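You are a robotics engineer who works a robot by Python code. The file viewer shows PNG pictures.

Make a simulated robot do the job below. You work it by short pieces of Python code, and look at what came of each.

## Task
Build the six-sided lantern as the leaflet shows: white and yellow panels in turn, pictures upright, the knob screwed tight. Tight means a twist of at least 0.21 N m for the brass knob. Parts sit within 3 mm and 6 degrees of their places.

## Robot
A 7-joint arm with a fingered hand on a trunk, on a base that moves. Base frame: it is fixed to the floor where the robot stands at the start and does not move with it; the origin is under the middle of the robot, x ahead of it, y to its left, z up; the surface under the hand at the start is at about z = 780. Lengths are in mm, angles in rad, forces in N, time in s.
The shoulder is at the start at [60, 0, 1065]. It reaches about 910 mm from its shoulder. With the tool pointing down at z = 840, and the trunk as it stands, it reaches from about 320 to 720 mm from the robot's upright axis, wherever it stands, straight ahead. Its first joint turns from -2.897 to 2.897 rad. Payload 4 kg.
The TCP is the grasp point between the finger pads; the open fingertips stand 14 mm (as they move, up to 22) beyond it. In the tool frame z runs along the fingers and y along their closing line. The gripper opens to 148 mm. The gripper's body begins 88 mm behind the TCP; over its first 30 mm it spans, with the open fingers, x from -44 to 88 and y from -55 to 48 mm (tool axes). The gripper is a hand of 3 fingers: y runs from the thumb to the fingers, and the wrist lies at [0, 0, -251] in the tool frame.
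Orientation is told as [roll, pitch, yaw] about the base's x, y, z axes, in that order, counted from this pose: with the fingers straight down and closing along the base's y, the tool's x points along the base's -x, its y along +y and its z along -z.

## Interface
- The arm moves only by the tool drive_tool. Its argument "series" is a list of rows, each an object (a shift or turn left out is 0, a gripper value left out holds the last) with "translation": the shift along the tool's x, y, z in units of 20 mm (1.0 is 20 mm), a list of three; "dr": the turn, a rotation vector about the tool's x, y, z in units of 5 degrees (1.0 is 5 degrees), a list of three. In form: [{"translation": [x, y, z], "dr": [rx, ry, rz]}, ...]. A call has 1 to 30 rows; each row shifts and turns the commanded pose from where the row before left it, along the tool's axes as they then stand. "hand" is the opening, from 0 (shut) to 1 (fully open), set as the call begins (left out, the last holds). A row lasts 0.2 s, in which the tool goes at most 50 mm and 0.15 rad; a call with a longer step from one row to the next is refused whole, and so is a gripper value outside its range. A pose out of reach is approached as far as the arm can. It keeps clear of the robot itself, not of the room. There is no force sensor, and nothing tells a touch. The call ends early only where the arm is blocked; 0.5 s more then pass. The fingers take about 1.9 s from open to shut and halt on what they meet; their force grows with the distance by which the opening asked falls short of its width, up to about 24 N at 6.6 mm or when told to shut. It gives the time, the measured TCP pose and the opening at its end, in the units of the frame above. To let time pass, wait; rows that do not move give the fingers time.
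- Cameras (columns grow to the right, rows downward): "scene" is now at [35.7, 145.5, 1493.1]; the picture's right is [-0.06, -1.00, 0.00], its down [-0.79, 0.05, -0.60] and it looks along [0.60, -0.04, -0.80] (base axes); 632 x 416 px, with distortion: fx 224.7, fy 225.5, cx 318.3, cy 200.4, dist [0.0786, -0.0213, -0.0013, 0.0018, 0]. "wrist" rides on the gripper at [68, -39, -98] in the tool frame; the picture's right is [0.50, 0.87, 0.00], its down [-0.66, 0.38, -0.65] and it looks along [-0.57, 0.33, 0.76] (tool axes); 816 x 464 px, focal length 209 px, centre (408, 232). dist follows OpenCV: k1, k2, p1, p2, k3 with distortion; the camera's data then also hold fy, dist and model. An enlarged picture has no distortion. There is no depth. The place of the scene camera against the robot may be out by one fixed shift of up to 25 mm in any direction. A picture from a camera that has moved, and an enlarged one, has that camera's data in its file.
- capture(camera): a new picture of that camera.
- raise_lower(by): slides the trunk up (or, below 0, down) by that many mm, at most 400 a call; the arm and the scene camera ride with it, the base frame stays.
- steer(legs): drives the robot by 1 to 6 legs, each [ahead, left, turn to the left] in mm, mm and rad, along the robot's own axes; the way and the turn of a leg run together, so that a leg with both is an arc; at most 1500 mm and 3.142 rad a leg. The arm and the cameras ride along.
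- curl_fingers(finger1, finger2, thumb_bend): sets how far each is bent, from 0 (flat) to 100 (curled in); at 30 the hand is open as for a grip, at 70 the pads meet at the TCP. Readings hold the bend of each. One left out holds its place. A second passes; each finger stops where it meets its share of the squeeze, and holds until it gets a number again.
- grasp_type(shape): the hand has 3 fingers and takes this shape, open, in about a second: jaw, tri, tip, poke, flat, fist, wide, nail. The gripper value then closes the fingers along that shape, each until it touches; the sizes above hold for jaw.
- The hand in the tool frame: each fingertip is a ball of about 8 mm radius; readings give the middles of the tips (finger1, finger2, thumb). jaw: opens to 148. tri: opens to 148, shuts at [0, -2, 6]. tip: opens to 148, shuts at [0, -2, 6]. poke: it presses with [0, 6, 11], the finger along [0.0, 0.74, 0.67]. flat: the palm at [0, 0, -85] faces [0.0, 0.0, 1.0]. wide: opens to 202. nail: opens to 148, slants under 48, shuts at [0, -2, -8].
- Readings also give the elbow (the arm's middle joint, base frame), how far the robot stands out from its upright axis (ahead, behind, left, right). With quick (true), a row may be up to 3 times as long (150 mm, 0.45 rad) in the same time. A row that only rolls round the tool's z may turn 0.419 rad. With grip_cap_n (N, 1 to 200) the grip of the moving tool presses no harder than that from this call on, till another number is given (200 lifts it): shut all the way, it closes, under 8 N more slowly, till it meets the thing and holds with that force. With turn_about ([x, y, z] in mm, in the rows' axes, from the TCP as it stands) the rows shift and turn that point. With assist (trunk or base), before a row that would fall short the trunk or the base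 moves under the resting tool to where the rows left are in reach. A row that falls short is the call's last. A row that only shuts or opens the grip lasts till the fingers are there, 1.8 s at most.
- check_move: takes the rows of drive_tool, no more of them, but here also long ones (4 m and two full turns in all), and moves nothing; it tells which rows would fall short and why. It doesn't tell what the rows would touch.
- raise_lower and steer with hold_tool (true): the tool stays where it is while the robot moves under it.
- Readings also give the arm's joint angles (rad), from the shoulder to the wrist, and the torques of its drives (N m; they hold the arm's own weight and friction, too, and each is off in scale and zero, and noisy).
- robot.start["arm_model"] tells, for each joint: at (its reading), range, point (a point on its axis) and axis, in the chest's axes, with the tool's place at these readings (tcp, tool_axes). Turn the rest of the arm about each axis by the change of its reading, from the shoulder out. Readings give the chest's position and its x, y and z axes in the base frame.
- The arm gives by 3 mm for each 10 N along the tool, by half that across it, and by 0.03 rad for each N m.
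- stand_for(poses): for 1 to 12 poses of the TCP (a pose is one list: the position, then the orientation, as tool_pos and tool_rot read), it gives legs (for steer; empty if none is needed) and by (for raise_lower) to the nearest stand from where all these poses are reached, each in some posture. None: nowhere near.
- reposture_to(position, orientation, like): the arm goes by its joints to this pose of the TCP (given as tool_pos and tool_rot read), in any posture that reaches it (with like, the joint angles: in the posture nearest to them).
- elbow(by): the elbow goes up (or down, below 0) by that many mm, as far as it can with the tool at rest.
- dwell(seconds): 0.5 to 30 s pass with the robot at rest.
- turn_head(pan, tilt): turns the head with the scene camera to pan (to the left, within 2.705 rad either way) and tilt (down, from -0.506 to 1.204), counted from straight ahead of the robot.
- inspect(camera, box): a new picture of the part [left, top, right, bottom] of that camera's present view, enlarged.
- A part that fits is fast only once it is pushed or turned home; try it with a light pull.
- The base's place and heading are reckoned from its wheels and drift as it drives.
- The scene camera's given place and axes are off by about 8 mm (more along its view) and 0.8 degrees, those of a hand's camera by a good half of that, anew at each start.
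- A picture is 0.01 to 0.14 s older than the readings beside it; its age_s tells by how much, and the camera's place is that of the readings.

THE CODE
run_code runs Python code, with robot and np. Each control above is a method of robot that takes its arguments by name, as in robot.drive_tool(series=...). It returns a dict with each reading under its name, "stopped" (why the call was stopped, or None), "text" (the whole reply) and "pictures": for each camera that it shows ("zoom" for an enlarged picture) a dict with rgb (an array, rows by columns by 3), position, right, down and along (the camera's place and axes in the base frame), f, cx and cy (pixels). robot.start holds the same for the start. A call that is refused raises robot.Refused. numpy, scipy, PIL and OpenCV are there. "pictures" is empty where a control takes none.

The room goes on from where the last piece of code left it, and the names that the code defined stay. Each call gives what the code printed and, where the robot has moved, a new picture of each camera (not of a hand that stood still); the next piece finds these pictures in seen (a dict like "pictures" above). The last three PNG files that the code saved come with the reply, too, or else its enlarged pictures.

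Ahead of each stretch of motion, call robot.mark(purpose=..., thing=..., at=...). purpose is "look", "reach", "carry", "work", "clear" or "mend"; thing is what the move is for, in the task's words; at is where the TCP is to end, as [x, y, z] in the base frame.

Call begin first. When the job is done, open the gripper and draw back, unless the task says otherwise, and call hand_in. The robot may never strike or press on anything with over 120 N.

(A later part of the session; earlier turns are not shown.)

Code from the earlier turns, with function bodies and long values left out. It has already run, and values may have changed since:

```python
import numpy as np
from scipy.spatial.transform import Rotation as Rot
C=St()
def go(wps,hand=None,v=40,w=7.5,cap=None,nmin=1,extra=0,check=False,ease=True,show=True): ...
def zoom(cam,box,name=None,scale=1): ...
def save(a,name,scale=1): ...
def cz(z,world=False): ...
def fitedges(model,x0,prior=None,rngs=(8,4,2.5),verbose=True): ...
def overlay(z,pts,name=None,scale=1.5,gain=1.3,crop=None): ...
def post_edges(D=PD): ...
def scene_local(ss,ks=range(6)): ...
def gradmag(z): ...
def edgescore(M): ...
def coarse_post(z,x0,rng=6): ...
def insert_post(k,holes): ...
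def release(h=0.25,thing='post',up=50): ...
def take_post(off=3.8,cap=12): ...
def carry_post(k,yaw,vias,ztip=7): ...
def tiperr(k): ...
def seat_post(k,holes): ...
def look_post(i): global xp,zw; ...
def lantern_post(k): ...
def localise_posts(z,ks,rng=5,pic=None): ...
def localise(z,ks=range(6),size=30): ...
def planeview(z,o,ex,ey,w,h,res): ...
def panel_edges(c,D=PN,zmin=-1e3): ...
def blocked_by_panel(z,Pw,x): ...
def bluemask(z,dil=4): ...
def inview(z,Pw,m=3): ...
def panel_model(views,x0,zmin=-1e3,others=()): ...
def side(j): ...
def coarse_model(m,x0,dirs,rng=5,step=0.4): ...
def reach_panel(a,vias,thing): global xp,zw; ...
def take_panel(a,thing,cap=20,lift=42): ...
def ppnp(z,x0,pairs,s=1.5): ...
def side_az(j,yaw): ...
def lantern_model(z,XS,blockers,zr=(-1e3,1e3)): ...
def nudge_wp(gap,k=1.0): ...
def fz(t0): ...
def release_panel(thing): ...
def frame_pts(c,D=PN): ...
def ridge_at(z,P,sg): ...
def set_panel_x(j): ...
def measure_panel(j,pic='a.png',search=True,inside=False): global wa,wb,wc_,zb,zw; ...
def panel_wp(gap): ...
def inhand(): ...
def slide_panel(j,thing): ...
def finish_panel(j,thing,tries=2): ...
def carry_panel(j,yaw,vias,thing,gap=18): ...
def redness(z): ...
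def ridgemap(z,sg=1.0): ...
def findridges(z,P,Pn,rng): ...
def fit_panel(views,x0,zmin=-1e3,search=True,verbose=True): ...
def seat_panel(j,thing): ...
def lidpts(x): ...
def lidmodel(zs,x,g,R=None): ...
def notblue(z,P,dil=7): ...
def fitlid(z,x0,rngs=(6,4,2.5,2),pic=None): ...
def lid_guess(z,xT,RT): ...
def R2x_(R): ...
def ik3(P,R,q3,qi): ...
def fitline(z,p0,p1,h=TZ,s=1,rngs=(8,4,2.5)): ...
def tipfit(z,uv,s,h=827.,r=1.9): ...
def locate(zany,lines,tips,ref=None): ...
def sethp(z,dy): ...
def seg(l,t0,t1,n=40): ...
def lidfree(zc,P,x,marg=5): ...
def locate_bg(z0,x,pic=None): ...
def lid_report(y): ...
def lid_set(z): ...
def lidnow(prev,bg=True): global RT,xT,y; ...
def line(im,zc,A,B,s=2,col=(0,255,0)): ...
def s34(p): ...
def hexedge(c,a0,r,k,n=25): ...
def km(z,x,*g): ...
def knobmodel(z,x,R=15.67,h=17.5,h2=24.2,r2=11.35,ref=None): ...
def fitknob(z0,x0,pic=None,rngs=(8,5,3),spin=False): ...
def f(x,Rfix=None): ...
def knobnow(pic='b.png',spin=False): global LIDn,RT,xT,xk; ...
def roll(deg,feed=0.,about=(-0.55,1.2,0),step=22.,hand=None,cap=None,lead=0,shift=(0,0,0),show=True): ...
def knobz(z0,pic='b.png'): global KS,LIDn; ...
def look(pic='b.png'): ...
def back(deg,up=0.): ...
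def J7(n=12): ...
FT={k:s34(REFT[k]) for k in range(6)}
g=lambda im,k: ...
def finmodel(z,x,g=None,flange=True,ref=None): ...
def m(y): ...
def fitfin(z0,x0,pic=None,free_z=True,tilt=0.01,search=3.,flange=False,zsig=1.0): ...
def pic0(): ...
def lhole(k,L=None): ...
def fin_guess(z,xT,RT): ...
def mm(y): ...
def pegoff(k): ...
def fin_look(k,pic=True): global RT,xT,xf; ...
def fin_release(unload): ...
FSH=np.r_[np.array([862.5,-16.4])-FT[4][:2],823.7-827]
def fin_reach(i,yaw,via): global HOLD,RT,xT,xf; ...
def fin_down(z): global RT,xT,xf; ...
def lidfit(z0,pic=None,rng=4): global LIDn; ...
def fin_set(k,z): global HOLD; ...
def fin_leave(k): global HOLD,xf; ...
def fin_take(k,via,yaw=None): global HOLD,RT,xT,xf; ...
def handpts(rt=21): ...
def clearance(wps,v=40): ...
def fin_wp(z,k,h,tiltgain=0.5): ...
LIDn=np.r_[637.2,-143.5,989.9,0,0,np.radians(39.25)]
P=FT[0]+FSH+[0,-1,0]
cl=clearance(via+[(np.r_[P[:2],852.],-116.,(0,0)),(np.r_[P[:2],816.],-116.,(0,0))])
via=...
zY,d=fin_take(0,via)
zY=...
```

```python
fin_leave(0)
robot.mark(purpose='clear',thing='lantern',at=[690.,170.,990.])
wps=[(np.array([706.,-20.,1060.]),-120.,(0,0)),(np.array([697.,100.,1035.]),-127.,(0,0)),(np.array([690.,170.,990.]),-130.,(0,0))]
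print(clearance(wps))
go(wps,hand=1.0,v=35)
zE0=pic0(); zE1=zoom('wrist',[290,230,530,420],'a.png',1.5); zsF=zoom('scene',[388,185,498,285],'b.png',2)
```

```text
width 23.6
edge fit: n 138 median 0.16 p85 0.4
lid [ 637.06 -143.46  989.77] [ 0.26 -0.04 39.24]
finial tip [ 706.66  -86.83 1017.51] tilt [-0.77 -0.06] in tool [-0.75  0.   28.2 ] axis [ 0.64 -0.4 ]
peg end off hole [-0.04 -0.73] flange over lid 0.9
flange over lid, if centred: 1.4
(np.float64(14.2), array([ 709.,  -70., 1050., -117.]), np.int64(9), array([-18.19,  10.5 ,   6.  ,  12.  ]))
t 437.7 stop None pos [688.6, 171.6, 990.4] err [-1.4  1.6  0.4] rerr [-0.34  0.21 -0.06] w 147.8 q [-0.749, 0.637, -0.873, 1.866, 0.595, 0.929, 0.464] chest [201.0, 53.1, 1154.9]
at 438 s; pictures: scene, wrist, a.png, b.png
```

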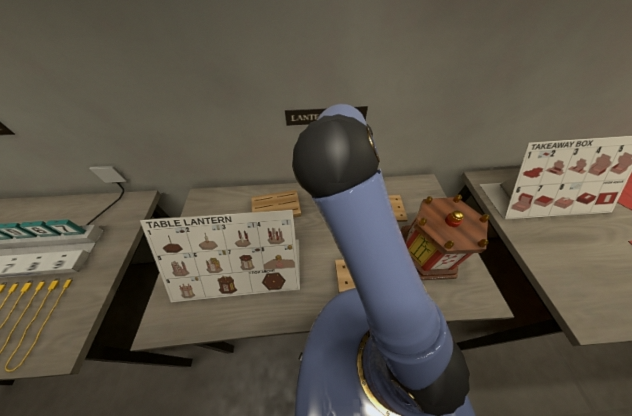

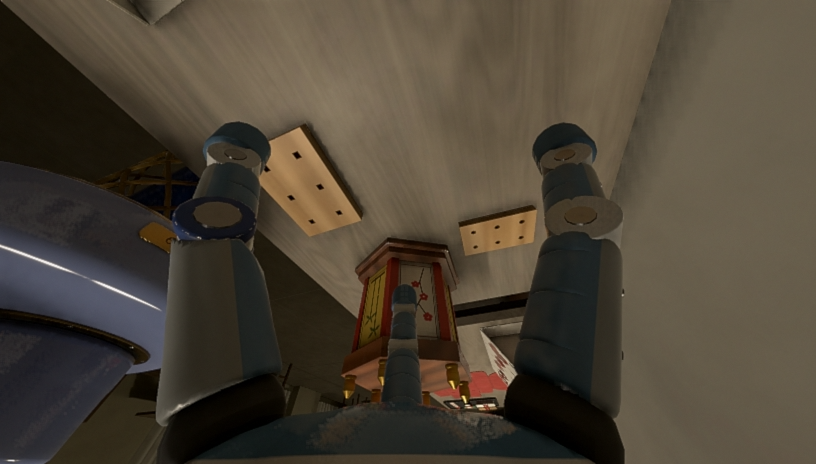

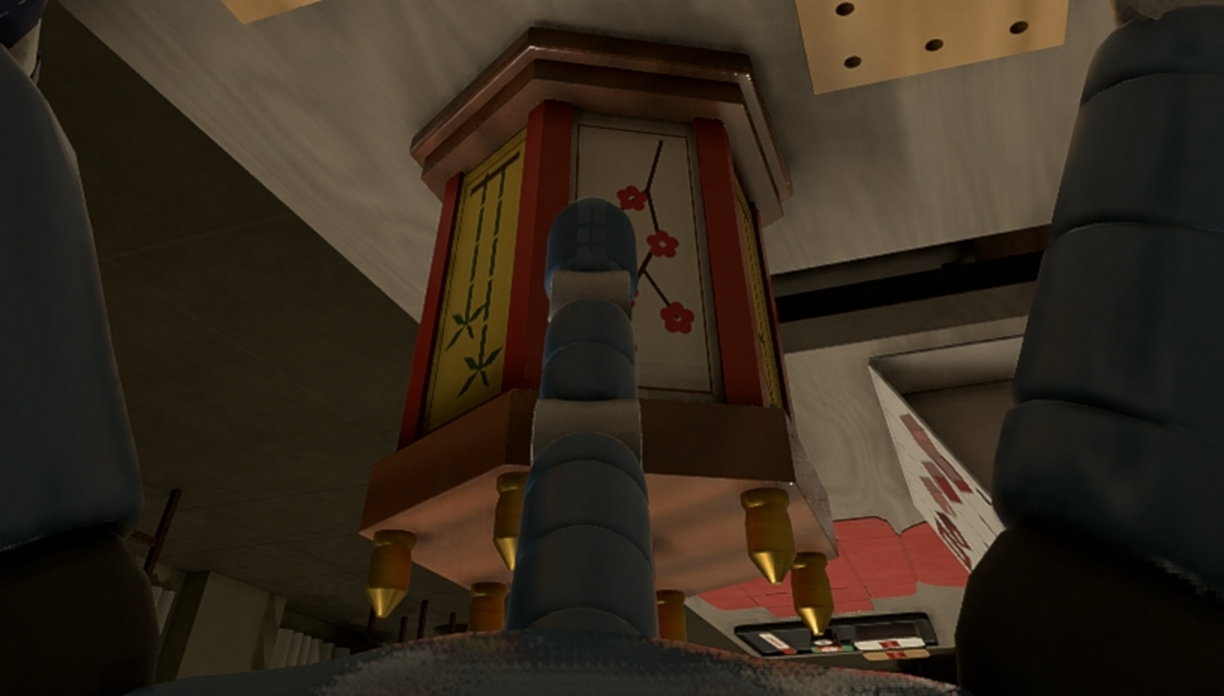

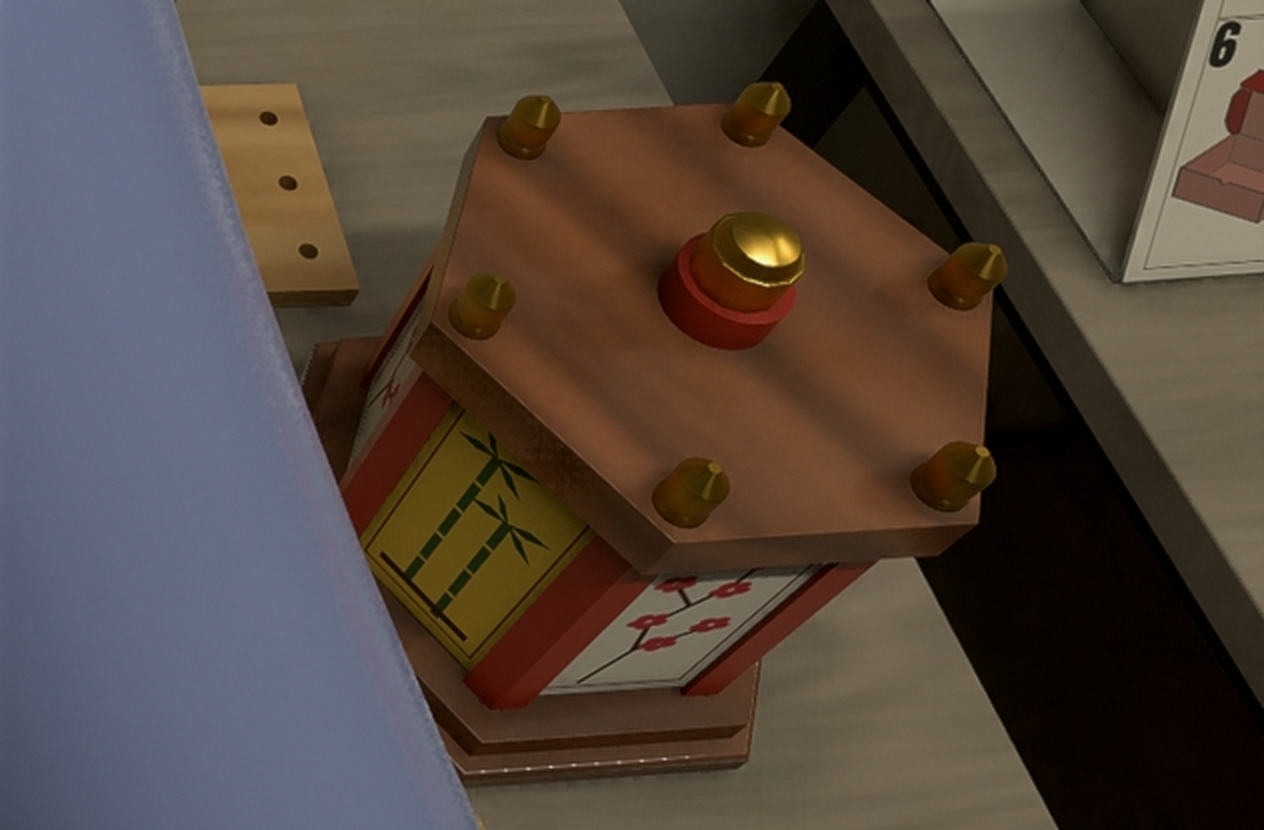

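```python
g=lambda im,k:(255*np.clip(im/255.*k,0,1)**0.8).astype(np.uint8)
a=zoom('wrist',[330,335,400,402]); b=zoom('wrist',[415,335,485,402])
save(np.vstack([g(a['rgb'],2)[::-1,::-1],g(b['rgb'],2)[::-1,::-1]]),'a.png',1.5)
zc=cz(zE1); P=np.vstack([post_edges()[0]@Rot.from_euler('z',LIDn[5]+np.radians(60*k)).as_matrix().T+np.r_[lhole(k)[:2],963.7] for k in (0,2)])
zs_=cz(zsF); ov=[]
for k in range(6): ov.append(finmodel(zs_,np.r_[lhole(k)+[0,0,27.5],0,0])[0])
A_=np.vstack(ov); 
def m(y): return [(zs_,*hexedge(LIDn[:3]+y[:3],LIDn[5]+y[3],105.7,k)) for k in range(6)]
gq=np.arange(-8,8.1,1.); sc=np.array([[edgescore(m(np.array([u,v,0,0]))) for v in gq] for u in gq]); i,j=np.unravel_index(sc.argmax(),sc.shape)
yy=fitedges(m,[gq[i],gq[j],0,0],rngs=(3,2,1.5)); print(yy)
overlay(zs_,[A_+yy[:3]],'b.png',2.6,1.6,crop=(560,60,1360,760))
```

```text
edge fit: n 146 median 0.12 p85 0.73
[-3.93  1.71 -0.03  0.  ]
at 438 s; pictures: a.png, b.png
```

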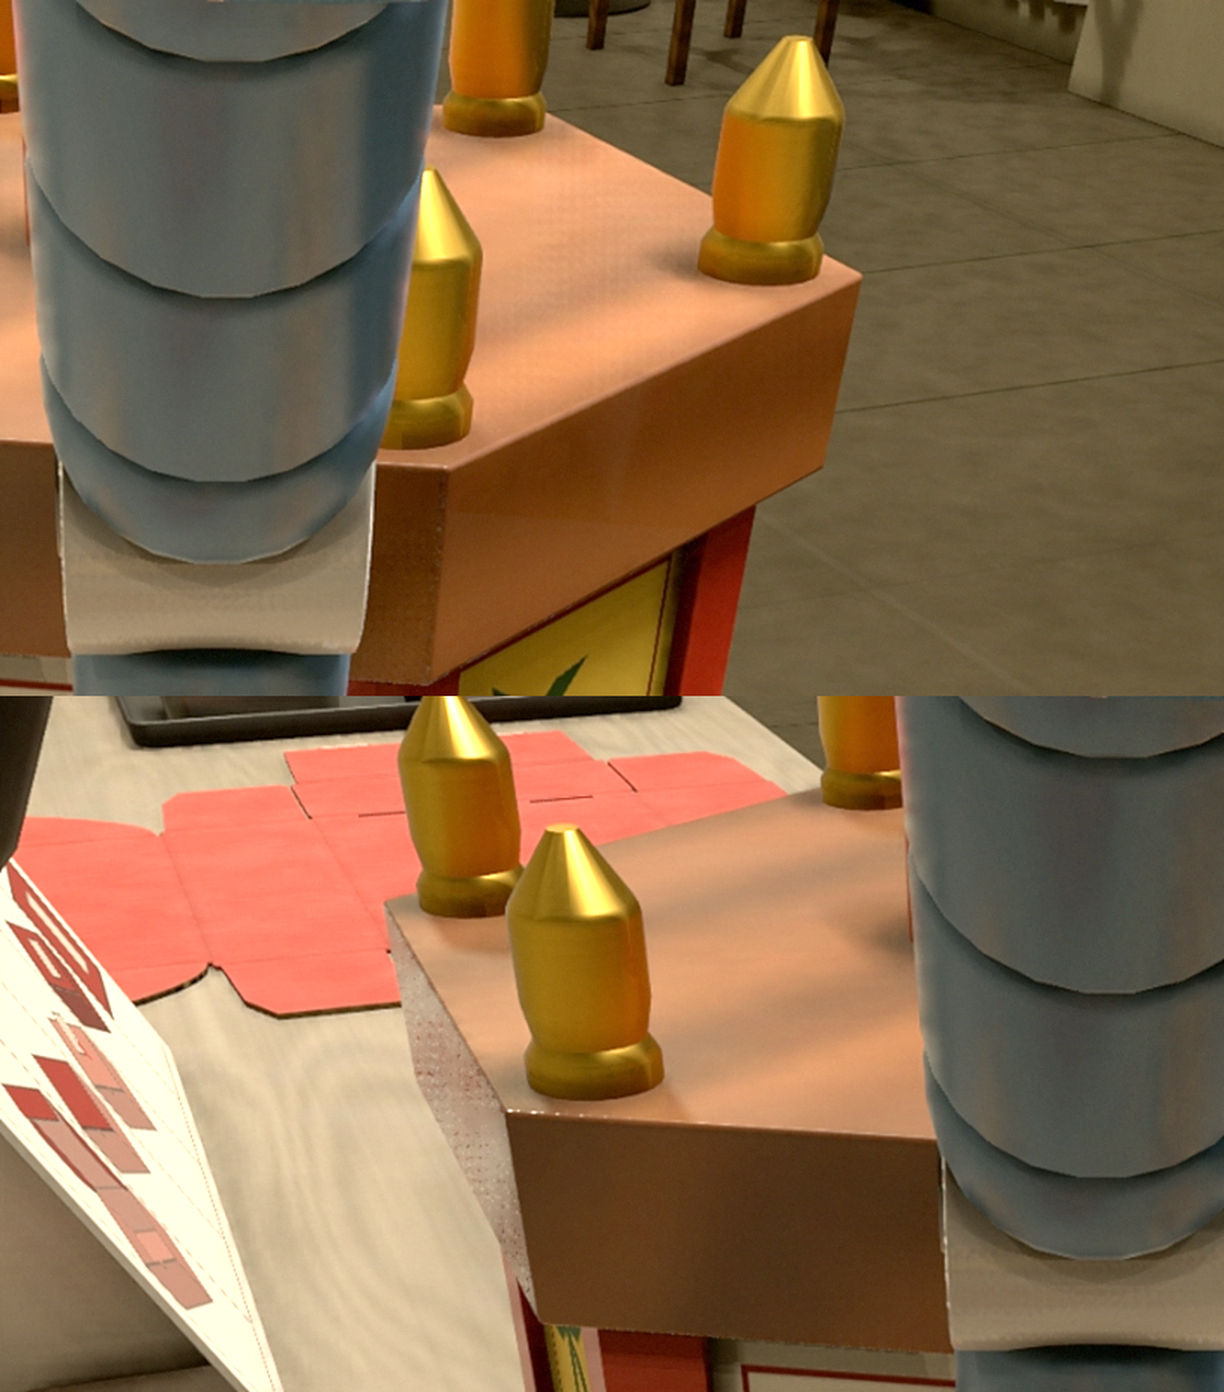

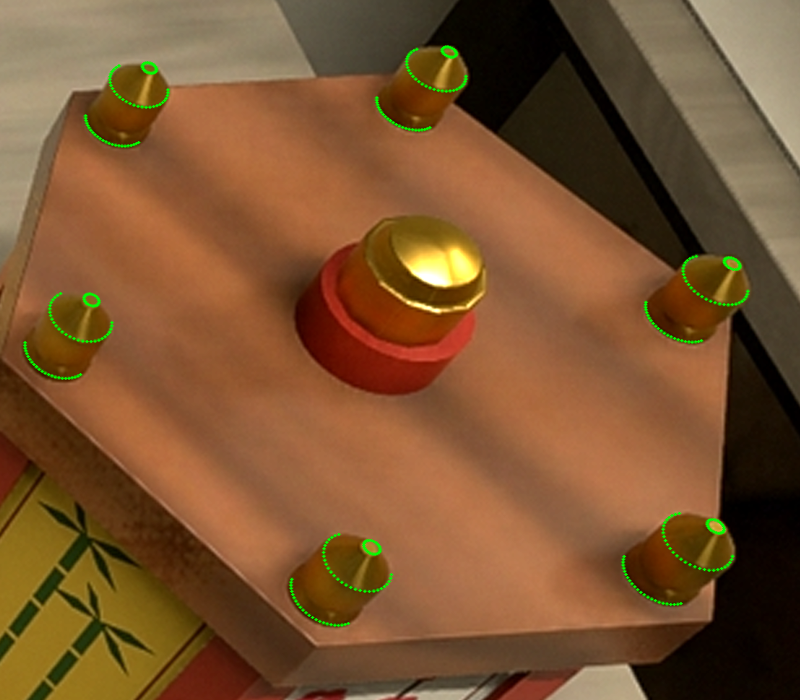

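Request:
hand_in()

```text
Handed in.
```

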